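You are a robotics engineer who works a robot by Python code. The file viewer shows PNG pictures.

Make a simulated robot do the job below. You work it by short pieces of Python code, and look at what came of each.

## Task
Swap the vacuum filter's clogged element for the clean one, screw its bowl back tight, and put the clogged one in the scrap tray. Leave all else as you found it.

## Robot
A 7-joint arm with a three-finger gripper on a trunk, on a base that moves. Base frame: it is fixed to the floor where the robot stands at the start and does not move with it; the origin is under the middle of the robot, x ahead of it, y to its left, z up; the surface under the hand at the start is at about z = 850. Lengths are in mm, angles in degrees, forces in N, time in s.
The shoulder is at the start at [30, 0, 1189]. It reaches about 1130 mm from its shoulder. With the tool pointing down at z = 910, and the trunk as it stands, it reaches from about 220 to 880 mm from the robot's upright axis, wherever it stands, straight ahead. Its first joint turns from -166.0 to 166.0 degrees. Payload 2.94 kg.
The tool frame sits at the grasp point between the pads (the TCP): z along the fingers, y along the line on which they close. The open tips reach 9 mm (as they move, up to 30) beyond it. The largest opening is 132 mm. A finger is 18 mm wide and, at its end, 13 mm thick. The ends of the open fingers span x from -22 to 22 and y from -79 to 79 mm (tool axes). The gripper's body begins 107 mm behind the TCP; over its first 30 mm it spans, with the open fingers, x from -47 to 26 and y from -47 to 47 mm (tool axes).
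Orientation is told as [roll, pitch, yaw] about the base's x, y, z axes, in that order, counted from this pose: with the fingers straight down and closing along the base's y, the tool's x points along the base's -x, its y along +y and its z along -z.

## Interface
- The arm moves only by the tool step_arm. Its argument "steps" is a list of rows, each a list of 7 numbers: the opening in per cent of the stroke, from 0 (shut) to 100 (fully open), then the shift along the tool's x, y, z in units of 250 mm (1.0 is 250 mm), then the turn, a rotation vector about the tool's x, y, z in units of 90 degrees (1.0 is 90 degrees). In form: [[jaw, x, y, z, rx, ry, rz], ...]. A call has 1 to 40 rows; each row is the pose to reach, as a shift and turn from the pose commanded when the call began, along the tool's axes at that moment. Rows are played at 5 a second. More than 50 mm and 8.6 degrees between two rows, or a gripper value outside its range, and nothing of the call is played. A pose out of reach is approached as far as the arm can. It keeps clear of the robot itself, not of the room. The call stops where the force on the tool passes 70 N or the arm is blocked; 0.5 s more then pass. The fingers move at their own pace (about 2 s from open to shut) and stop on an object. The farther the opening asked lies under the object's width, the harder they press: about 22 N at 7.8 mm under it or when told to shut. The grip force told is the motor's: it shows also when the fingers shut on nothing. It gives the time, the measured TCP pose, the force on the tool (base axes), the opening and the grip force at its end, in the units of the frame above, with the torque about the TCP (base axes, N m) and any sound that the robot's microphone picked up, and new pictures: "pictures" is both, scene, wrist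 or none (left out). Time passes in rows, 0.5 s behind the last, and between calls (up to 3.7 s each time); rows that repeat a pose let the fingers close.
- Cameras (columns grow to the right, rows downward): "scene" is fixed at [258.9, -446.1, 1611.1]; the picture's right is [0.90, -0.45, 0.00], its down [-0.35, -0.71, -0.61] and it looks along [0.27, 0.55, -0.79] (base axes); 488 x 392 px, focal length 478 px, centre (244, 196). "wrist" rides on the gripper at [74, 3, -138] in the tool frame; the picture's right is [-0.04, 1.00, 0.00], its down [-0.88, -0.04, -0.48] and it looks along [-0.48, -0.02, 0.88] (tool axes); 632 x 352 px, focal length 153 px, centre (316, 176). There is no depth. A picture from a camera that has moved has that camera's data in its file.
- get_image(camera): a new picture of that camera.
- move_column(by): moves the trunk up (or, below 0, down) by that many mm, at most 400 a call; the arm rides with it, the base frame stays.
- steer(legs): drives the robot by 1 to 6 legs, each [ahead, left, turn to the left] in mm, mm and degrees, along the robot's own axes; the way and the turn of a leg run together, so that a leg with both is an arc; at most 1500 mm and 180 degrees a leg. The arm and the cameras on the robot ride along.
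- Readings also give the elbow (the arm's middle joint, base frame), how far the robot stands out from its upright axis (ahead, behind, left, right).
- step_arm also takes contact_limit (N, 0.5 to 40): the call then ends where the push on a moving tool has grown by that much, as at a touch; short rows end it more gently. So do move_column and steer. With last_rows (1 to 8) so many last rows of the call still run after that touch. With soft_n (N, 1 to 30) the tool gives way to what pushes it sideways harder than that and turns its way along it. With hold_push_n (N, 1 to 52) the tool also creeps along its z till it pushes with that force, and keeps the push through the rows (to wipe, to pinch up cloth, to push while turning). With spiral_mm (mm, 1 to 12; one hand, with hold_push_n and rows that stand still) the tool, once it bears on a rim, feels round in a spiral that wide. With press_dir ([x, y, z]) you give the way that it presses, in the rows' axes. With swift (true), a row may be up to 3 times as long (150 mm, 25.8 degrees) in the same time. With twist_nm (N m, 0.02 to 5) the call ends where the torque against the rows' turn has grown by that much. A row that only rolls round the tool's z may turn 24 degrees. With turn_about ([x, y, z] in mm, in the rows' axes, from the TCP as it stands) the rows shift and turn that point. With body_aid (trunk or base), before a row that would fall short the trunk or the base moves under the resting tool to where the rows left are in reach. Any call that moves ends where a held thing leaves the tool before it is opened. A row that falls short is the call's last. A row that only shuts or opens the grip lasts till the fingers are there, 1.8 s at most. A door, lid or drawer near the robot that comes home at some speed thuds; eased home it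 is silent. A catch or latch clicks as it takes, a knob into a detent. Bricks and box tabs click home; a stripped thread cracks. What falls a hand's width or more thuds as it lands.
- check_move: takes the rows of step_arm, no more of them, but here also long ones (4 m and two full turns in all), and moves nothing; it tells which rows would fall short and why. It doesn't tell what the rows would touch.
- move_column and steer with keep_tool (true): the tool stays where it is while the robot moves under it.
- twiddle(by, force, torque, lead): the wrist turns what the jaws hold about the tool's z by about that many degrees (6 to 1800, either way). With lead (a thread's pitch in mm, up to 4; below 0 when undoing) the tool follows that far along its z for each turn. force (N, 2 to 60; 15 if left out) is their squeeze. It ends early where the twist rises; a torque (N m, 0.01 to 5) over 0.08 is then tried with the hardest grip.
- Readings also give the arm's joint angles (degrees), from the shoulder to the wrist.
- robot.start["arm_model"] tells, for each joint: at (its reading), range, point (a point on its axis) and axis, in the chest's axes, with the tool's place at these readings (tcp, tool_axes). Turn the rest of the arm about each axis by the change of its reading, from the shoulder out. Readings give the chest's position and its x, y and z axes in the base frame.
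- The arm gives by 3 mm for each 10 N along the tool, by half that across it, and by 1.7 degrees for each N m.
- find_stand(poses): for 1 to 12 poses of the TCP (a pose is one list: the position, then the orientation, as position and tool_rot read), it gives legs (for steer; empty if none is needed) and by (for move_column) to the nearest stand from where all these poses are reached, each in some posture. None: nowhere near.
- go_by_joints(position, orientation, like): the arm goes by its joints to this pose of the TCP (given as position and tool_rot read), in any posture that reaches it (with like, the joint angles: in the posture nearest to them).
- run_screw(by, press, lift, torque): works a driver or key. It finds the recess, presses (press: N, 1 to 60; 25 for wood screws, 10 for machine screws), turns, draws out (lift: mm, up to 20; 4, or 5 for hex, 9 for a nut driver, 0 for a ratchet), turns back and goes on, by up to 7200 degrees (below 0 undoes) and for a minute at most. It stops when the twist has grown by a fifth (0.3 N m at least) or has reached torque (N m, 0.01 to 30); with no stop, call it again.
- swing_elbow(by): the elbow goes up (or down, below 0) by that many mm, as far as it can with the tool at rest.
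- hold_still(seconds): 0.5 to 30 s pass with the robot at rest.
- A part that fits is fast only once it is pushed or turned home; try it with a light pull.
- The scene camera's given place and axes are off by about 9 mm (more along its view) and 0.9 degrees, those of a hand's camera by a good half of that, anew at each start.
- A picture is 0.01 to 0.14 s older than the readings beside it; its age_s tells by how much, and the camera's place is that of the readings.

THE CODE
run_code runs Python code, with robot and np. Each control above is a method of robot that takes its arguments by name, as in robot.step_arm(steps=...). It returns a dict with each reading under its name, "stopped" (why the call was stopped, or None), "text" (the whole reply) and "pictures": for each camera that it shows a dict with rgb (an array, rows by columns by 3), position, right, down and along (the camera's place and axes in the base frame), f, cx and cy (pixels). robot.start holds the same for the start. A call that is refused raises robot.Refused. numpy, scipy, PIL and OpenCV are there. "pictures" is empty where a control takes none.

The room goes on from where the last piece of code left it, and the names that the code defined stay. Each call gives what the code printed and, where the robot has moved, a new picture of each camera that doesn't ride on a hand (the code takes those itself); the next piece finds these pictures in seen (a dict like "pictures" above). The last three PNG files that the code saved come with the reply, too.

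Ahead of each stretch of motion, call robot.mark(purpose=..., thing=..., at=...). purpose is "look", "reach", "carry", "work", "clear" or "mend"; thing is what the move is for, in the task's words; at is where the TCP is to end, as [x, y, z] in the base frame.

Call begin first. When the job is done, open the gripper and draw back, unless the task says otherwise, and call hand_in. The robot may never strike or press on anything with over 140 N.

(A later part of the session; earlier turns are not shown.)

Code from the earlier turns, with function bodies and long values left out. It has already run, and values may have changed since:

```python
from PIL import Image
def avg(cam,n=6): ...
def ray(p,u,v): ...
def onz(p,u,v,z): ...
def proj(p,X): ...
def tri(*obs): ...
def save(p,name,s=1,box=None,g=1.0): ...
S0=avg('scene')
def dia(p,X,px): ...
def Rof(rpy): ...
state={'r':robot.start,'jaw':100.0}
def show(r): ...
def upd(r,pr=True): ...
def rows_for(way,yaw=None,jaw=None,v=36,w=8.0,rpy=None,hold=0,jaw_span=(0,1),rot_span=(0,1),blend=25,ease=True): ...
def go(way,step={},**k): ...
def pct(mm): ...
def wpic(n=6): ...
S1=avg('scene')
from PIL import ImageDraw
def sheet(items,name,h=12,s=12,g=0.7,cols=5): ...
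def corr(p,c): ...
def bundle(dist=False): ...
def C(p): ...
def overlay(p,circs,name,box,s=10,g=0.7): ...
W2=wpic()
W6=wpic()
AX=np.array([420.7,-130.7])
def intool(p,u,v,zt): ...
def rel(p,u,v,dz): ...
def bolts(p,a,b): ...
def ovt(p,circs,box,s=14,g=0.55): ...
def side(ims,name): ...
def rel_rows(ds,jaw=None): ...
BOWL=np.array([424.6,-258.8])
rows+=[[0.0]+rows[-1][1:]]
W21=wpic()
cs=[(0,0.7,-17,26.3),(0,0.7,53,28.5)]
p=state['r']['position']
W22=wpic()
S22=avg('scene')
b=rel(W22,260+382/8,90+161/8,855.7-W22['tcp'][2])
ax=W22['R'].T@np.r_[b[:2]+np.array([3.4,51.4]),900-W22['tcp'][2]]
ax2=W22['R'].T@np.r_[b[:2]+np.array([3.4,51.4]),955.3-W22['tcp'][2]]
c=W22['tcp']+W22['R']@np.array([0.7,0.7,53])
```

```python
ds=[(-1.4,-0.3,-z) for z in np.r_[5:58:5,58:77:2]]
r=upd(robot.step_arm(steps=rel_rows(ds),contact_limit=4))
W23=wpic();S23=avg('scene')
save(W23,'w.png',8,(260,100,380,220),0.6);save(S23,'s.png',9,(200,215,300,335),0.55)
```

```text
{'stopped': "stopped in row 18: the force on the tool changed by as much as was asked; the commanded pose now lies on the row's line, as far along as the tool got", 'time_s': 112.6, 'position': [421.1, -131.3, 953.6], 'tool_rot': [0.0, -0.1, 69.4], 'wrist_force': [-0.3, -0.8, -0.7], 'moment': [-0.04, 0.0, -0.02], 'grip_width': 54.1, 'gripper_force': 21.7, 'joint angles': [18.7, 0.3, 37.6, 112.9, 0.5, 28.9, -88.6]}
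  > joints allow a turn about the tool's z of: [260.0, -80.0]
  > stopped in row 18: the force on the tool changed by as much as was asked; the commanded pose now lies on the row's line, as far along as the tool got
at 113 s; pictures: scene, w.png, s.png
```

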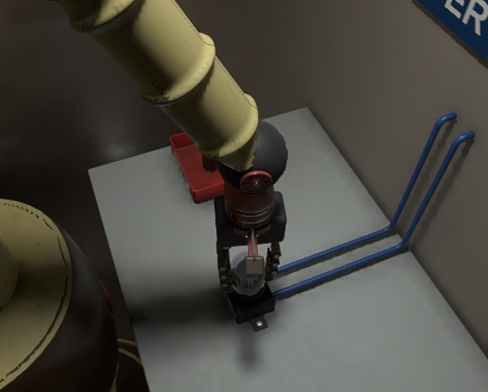

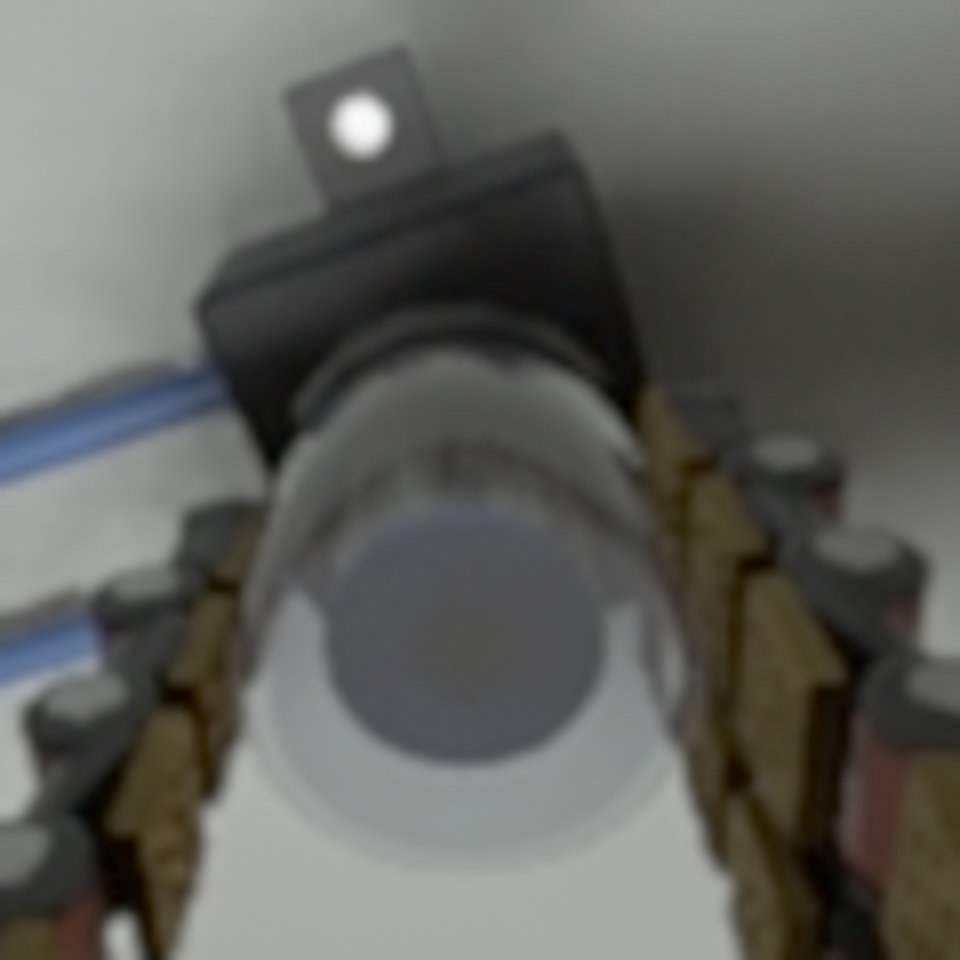

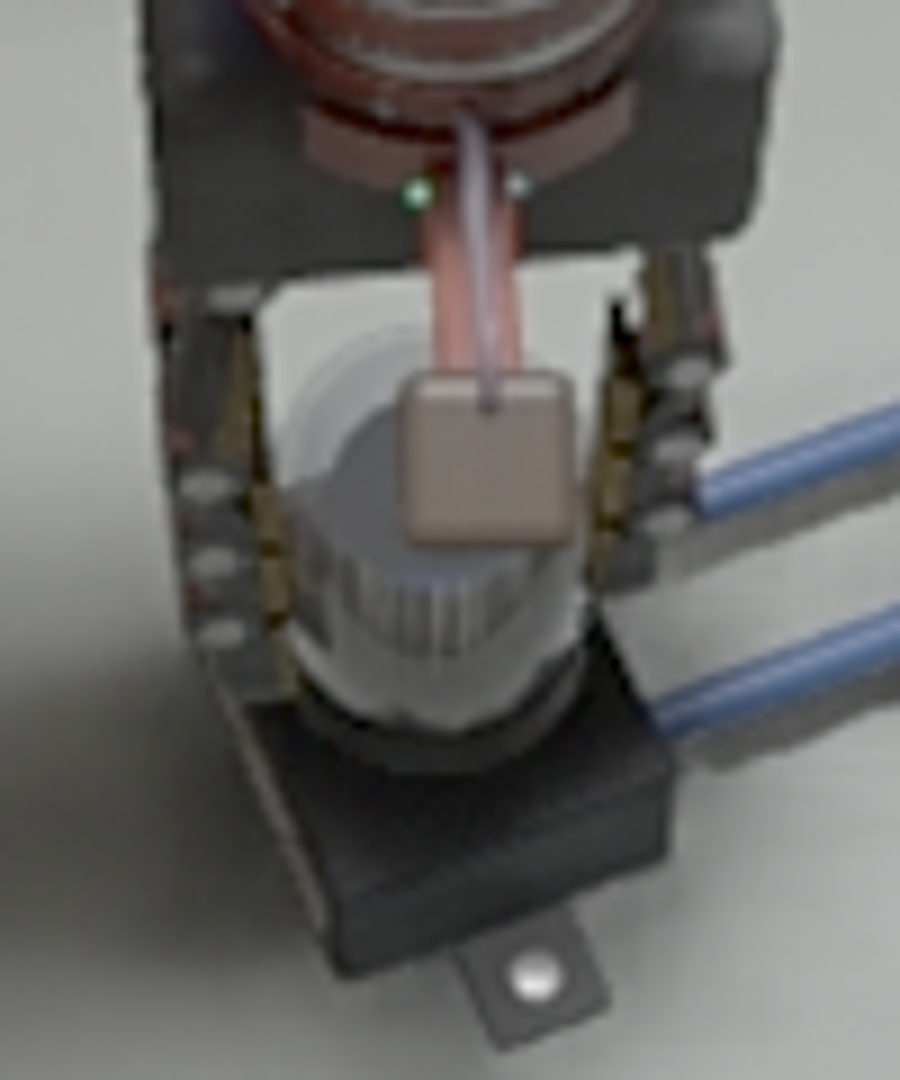

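```python
robot.mark(purpose='work',thing='filter bowl',at=[421,-131,943])
def roll_rows(deg,jaw,per=20,pitch=0.0):
    n=int(np.ceil(abs(deg)/per));return [[jaw,0,0,pitch*a/360/250,0,0,a/90] for a in np.linspace(0,deg,n+1)[1:].tolist()]
r=upd(robot.step_arm(steps=[[0,0,0,0,0,0,0]]+roll_rows(240,0,16),hold_push_n=6,twist_nm=0.5))
W24=wpic();S24=avg('scene')
save(W24,'w.png',8,(260,100,380,220),0.6);save(S24,'s.png',9,(200,215,300,335),0.55)
```

```text
{'stopped': None, 'time_s': 116.3, 'position': [420.4, -131.8, 949.9], 'tool_rot': [0.0, 0.1, -170.3], 'wrist_force': [-2.7, -0.6, 3.2], 'moment': [0.01, 0.02, 0.05], 'grip_width': 53.5, 'gripper_force': 20.7, 'joint angles': [18.7, 0.6, 37.8, 112.9, 0.1, 28.4, 151.4]}
  > joints allow a turn about the tool's z of: [20.0, -320.0]
at 116 s; pictures: scene, w.png, s.png
```

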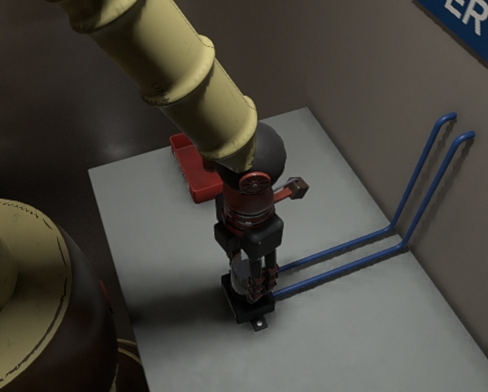

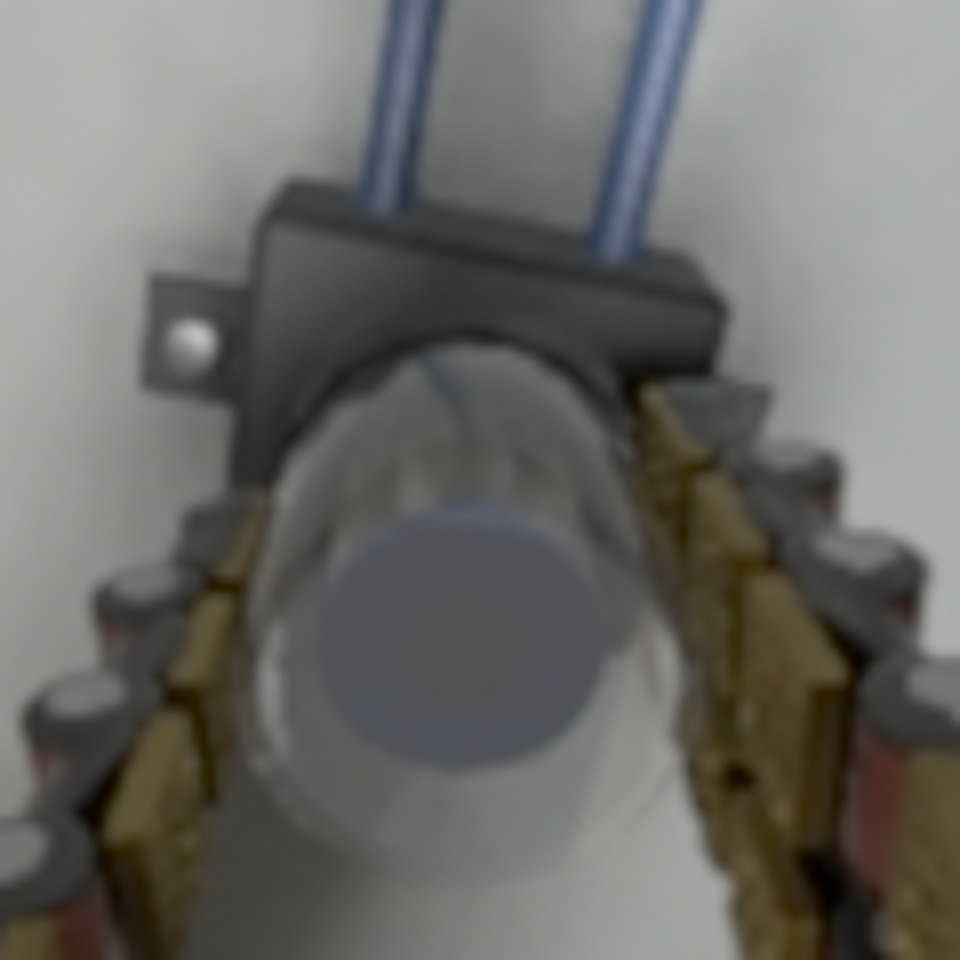

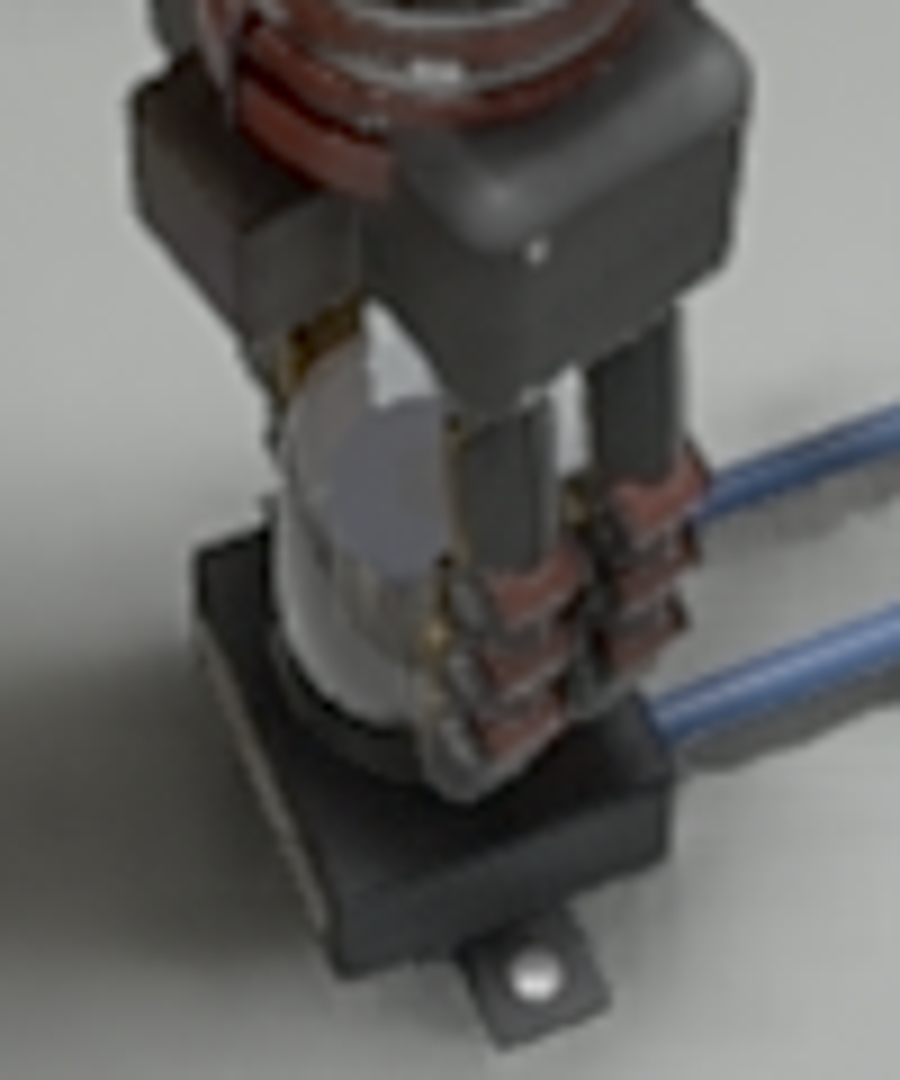

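```python
def regrip(deg,dz=0.0):
    o=pct(68)
    rows=[[o,0,0,0,0,0,0]]+roll_rows(-deg,o,23)
    rows+=[[0.0]+rows[-1][1:]]
    return upd(robot.step_arm(steps=rows))
total=240
for i in range(2):
    r=regrip(310)
    if r['stopped']: break
    j0=r['joint angles'][6]
    r=upd(robot.step_arm(steps=roll_rows(310,0,20),hold_push_n=4,twist_nm=0.4))
    total+=r['joint angles'][6]-j0
    if r['stopped']: break
print(total)
W25=wpic();S25=avg('scene')
save(W25,'w.png',8,(260,100,380,220),0.6);save(S25,'s.png',9,(200,215,300,335),0.55)
```

```text
{'stopped': None, 'time_s': 122.4, 'position': [420.4, -130.4, 948.0], 'tool_rot': [-0.1, 0.3, 139.8], 'wrist_force': [-1.5, -1.4, 1.5], 'moment': [-0.01, -0.04, 0.04], 'grip_width': 53.5, 'gripper_force': 22.2, 'joint angles': [18.6, 0.2, 38.4, 112.8, 0.2, 28.0, -158.6]}
  > joints allow a turn about the tool's z of: [330.0, -10.0]
{'stopped': None, 'time_s': 126.3, 'position': [420.3, -131.7, 945.6], 'tool_rot': [0.1, 0.0, -170.4], 'wrist_force': [-3.7, -2.7, 4.4], 'moment': [-0.05, -0.01, 0.03], 'grip_width': 53.5, 'gripper_force': 21.1, 'joint angles': [18.7, 0.6, 38.7, 112.4, 0.1, 28.1, 151.7]}
  > joints allow a turn about the tool's z of: [20.0, -320.0]
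{'stopped': None, 'time_s': 132.2, 'position': [419.5, -131.7, 944.0], 'tool_rot': [0.0, 0.2, 139.9], 'wrist_force': [-1.5, -2.0, 1.2], 'moment': [0.07, 0.03, -0.03], 'grip_width': 54.5, 'gripper_force': 21.7, 'joint angles': [18.6, 0.1, 39.4, 112.2, 0.2, 27.9, -158.7]}
  > joints allow a turn about the tool's z of: [330.0, -10.0]
{'stopped': None, 'time_s': 136.0, 'position': [420.2, -131.1, 942.2], 'tool_rot': [0.2, 0.0, -170.4], 'wrist_force': [-2.2, -2.1, 4.4], 'moment': [-0.07, 0.11, 0.01], 'grip_width': 54.2, 'gripper_force': 21.4, 'joint angles': [18.5, 0.7, 39.3, 112.0, -0.4, 27.9, 152.2]}
  > joints allow a turn about the tool's z of: [20.0, -320.0]
861.1999999999999
at 136 s; pictures: scene, w.png, s.png
```

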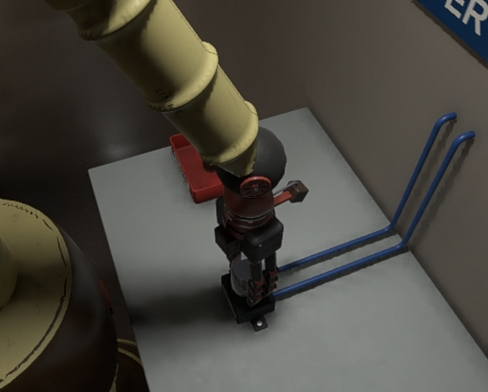

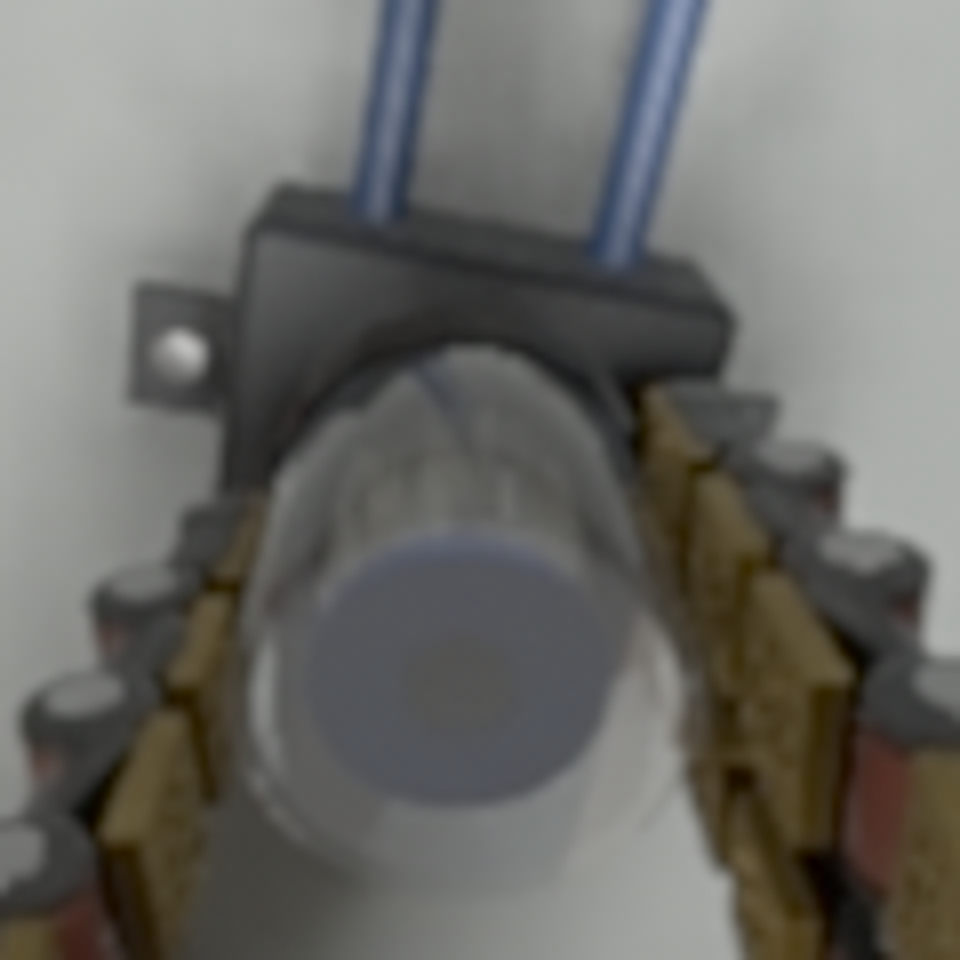

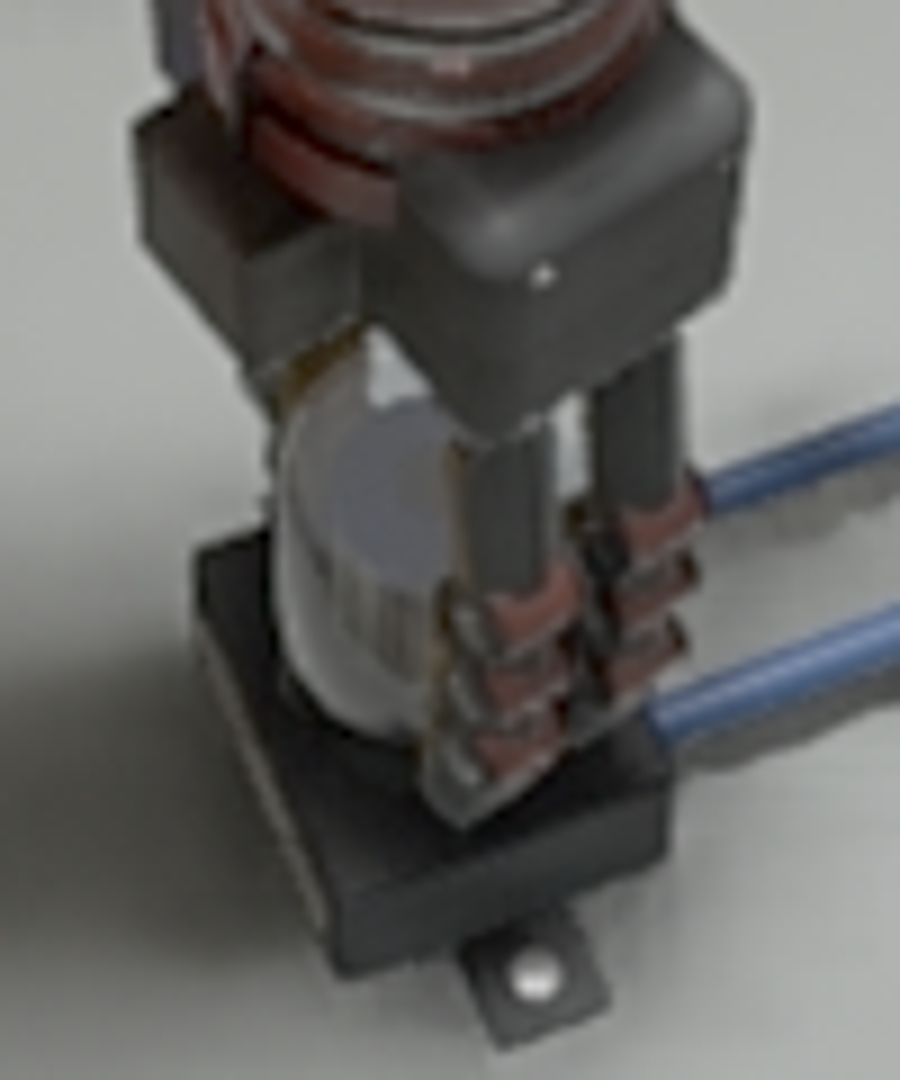

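```python
r=regrip(310)
j0=r['joint angles'][6]
angs=list(np.linspace(20,200,10))+list(np.linspace(210,310,11))
r=upd(robot.step_arm(steps=[[0,0,0,0,0,0,float(a)/90] for a in angs],hold_push_n=3,twist_nm=0.35))
total+=r['joint angles'][6]-j0
print(total)
```

```text
{'stopped': None, 'time_s': 142.1, 'position': [420.1, -130.3, 940.8], 'tool_rot': [-0.1, 0.1, 139.9], 'wrist_force': [-0.7, -0.1, 0.8], 'moment': [-0.01, -0.02, -0.02], 'grip_width': 54.2, 'gripper_force': 21.4, 'joint angles': [18.6, 0.5, 39.8, 111.8, 0.3, 27.7, -158.8]}
  > joints allow a turn about the tool's z of: [330.0, -10.0]
{'stopped': 'stopped in row 14: the torque grew by the amount asked; the commanded pose is now the measured one', 'time_s': 145.8, 'position': [420.9, -130.6, 939.1], 'tool_rot': [0.3, -0.2, -91.0], 'wrist_force': [-0.9, 0.5, 0.3], 'moment': [0.02, -0.13, -0.33], 'grip_width': 53.6, 'gripper_force': 21.5, 'joint angles': [18.6, 0.5, 40.0, 112.0, -0.1, 27.0, 72.3]}
  > joints allow a turn about the tool's z of: [100.0, -240.0]
  > stopped in row 14: the torque grew by the amount asked; the commanded pose is now the measured one
1092.3
at 146 s; pictures: scene
```

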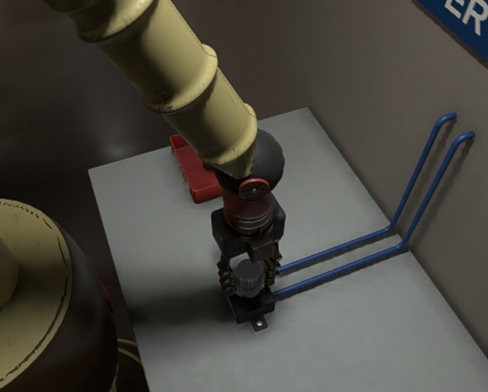

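```python
W26=wpic()
j0=state['r']['joint angles'][6]
r=upd(robot.step_arm(steps=roll_rows(30,0,1.5),twist_nm=1.3))
total+=r['joint angles'][6]-j0
print(total)
W27=wpic();S27=avg('scene')
side([ovt(p,[],(270,122,368,218),s=8,g=0.6) for p in (W26,W27)],'a.png')
```

```text
{'stopped': None, 'time_s': 152.0, 'position': [420.0, -131.6, 939.5], 'tool_rot': [0.2, -0.4, -119.1], 'wrist_force': [-3.3, 0.6, 0.5], 'moment': [-0.07, 0.0, 0.56], 'grip_width': 53.6, 'gripper_force': 21.1, 'joint angles': [18.5, 0.8, 39.9, 111.6, -0.8, 27.5, 101.2]}
  > joints allow a turn about the tool's z of: [70.0, -270.0]
1121.2
at 152 s; pictures: scene, a.png
```

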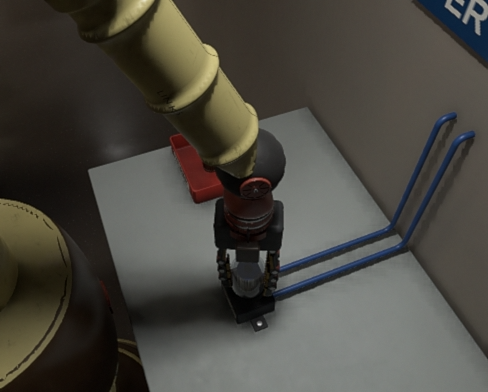

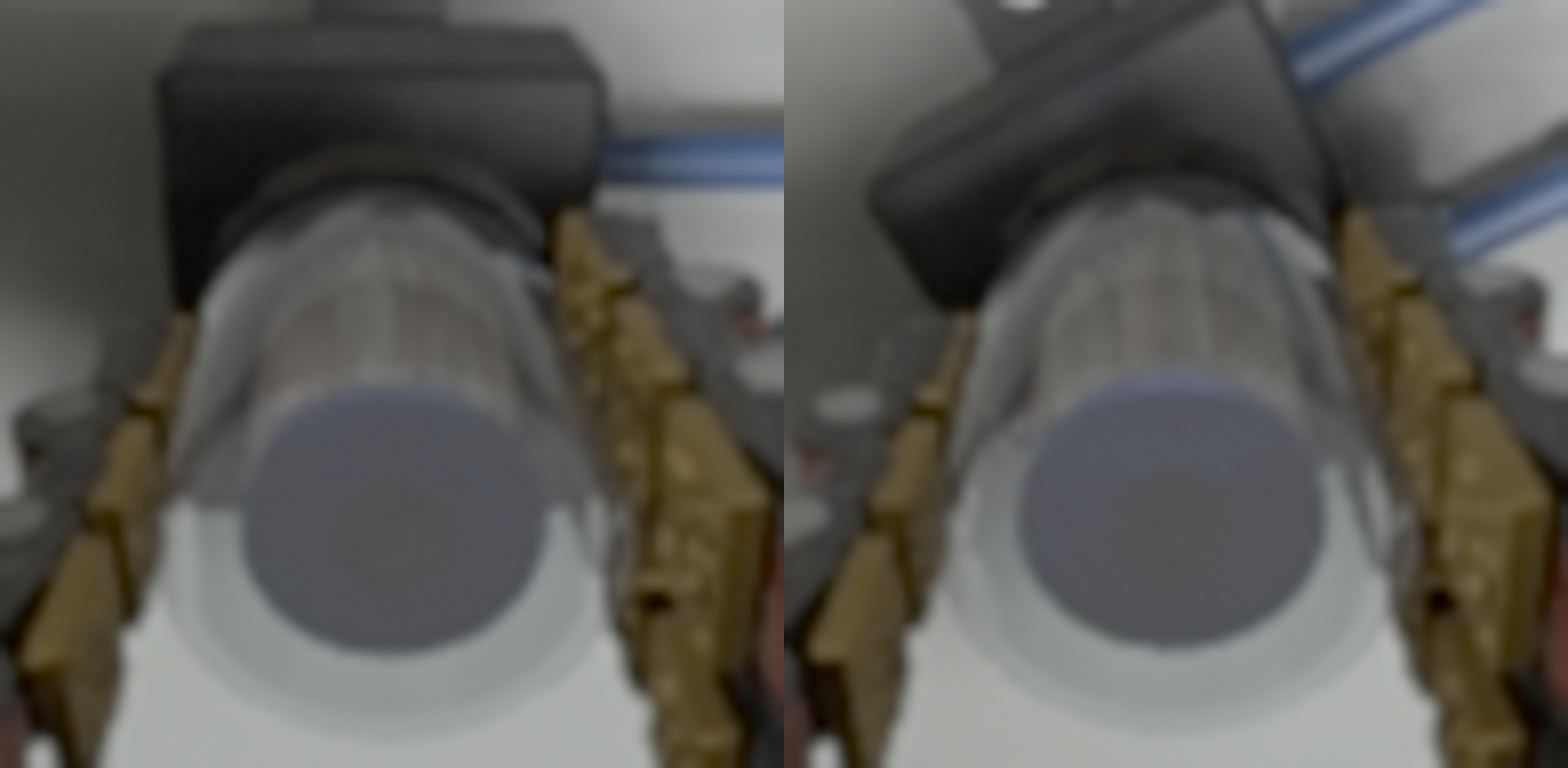

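```python
j0=state['r']['joint angles'][6]
r=upd(robot.step_arm(steps=roll_rows(14,0,2),twist_nm=0.5))
total+=r['joint angles'][6]-j0
print(total)
W28=wpic(12);S28=avg('scene')
side([ovt(p,[],(280,130,358,180),s=8,g=0.5) for p in (W26,W27,W28)],'a.png')
```

```text
{'stopped': None, 'time_s': 153.7, 'position': [422.3, -129.5, 939.3], 'tool_rot': [0.4, -0.1, -133.1], 'wrist_force': [4.6, 7.1, 0.5], 'moment': [0.26, -0.06, 0.58], 'grip_width': 53.3, 'gripper_force': 20.5, 'joint angles': [18.5, 0.5, 40.0, 111.8, 0.0, 27.1, 114.6]}
  > joints allow a turn about the tool's z of: [50.0, -280.0]
1134.6000000000001
at 154 s; pictures: scene, a.png
```

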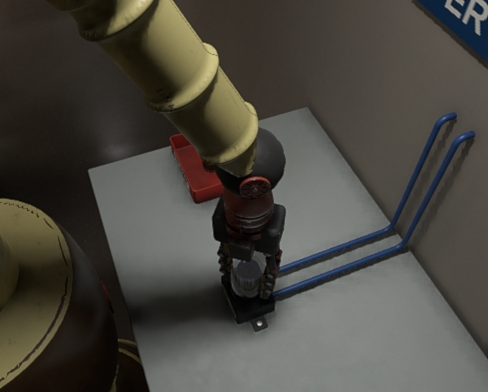

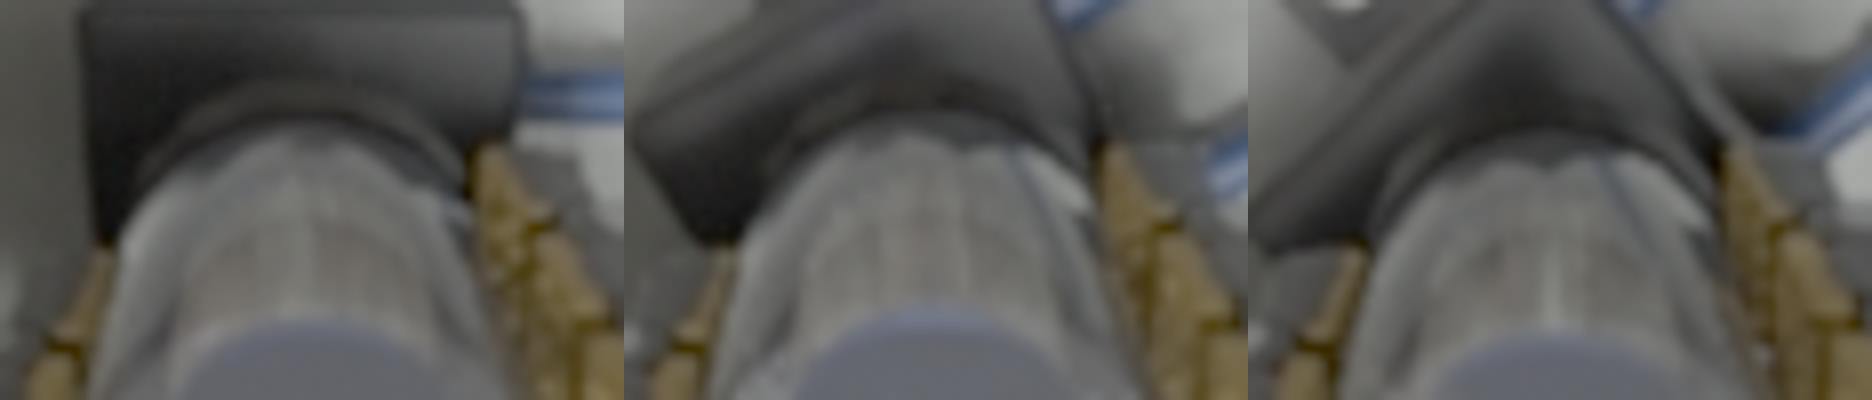

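```python
robot.mark(purpose='clear',thing='filter bowl',at=[421,-131,1080])
r=upd(robot.step_arm(steps=[[pct(78),0,0,0,0,0,0]]));state['jaw']=pct(78)
W29=wpic(10)
p=r['position']
r=go([[p[0],p[1],1080]],jaw=100,v=30,hold=1)
W30=wpic(10);S30=avg('scene',10)
def crop(p,box,s,g=0.7):
    a=np.clip(255*(np.asarray(p['rgb'],float)/255)**g,0,255).astype(np.uint8)
    im=Image.fromarray(a).crop(box);im=im.resize((im.width*s,im.height*s),Image.BICUBIC);d=ImageDraw.Draw(im)
    for v in (252.8,303.2): d.line([(0,(v-box[1])*s),(im.width,(v-box[1])*s)],fill=(0,255,0))
    return im
side([crop(p,(215,240,282,330),9) for p in (S0,S1,S30)],'a.png');save(W30,'w.png',2,None,0.7)
```

```text
{'stopped': None, 'time_s': 155.9, 'position': [422.6, -129.7, 939.6], 'tool_rot': [0.3, 0.0, -133.0], 'wrist_force': [0.4, -1.3, 0.1], 'moment': [0.0, 0.02, 0.0], 'grip_width': 78.3, 'gripper_force': 0.0, 'joint angles': [18.3, 0.7, 39.9, 111.6, -0.2, 27.3, 114.9]}
  > mean force: [-0.52, 0.93, 0.73]
  > joints allow a turn about the tool's z of: [50.0, -280.0]
{'stopped': None, 'time_s': 157.9, 'position': [419.9, -129.0, 1079.5], 'tool_rot': [0.1, 0.0, -134.3], 'wrist_force': [-0.1, -0.8, 0.8], 'moment': [0.0, 0.03, -0.02], 'grip_width': 131.7, 'gripper_force': 0.1, 'joint angles': [18.4, -9.6, 29.9, 113.2, -0.1, 46.3, 115.8]}
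  > joints allow a turn about the tool's z of: [50.0, -280.0]
at 158 s; pictures: scene, a.png, w.png
```

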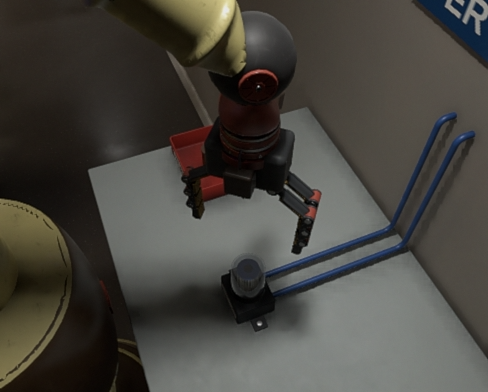

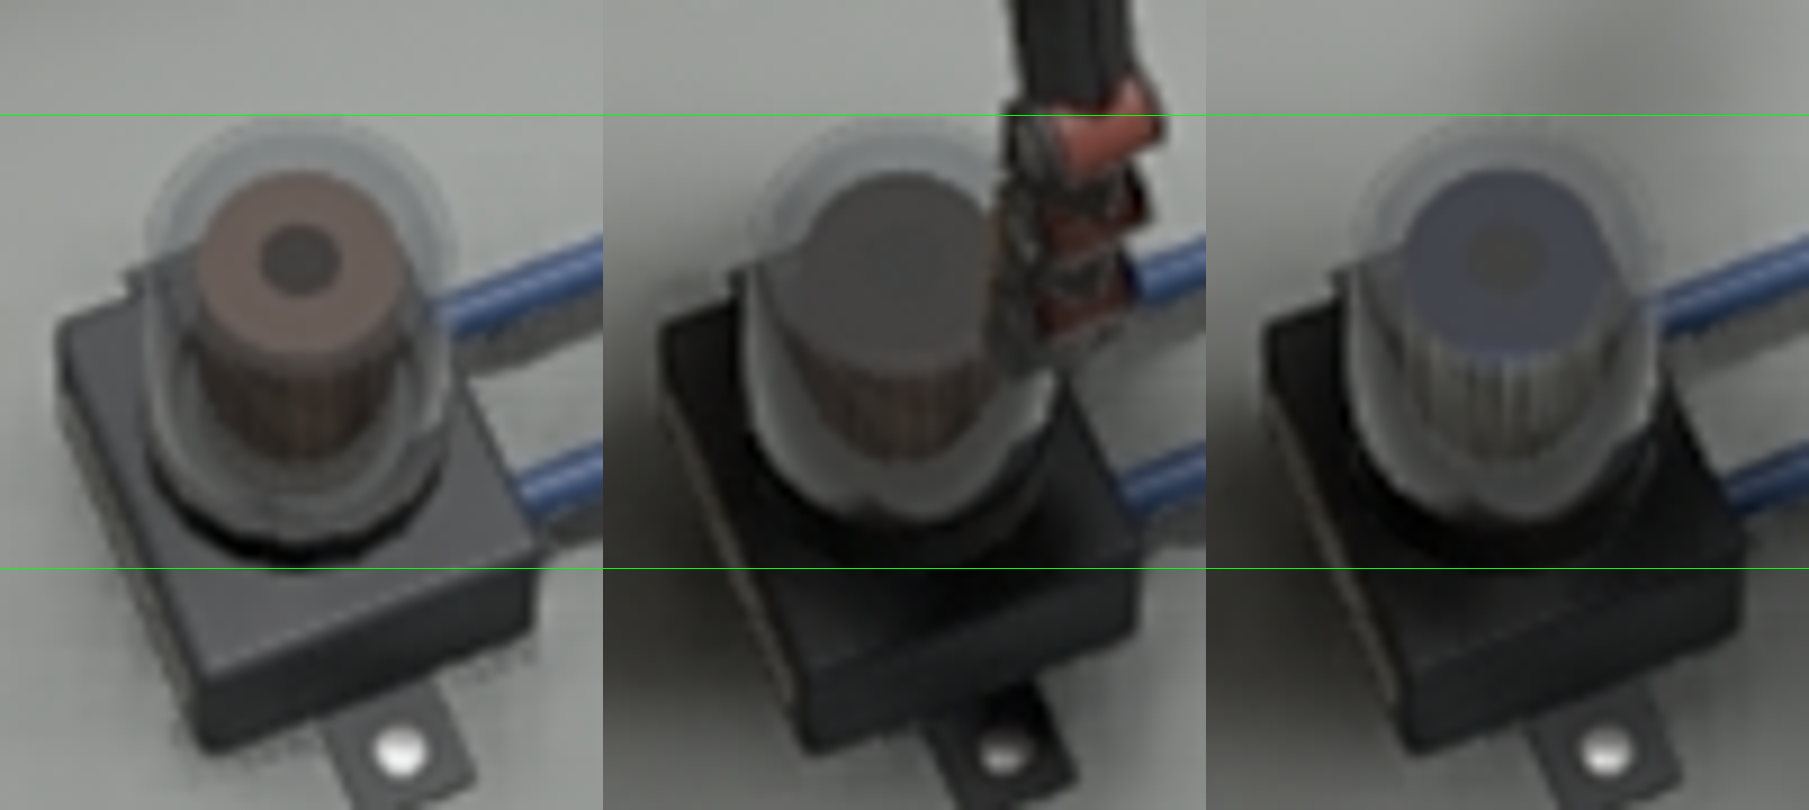

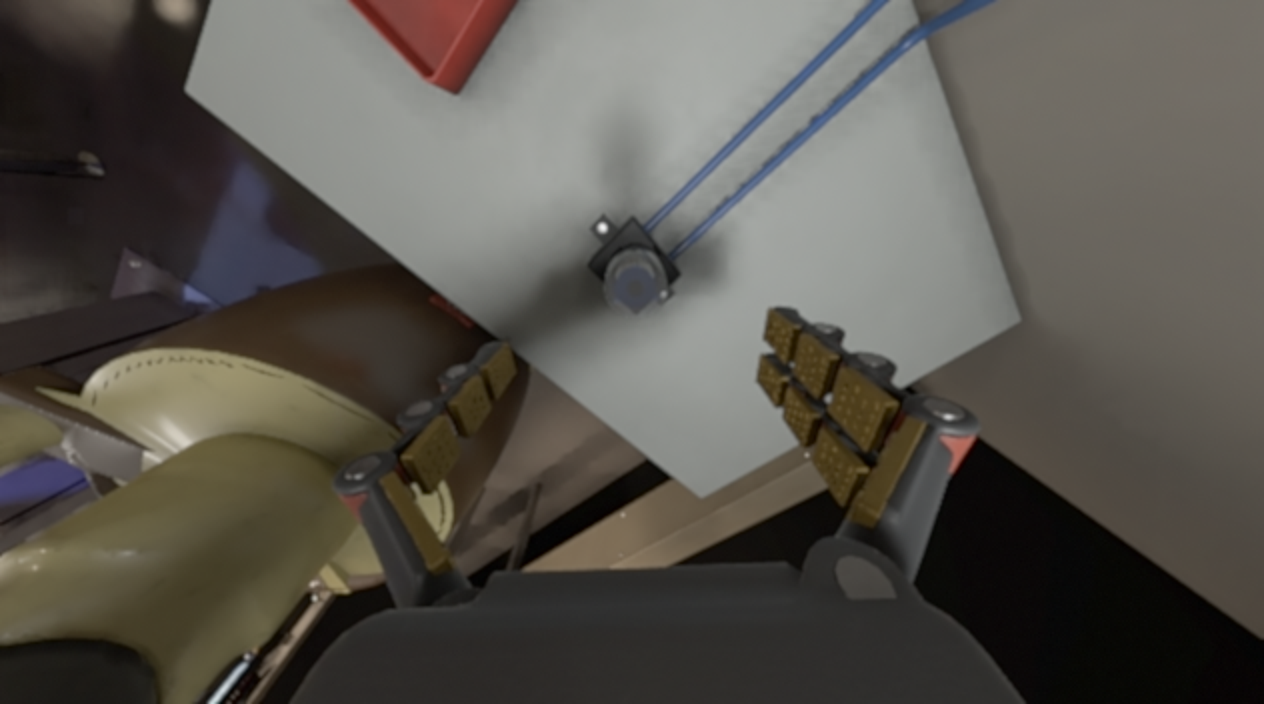

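Request:
hand_in()

```text
Handed in.
```

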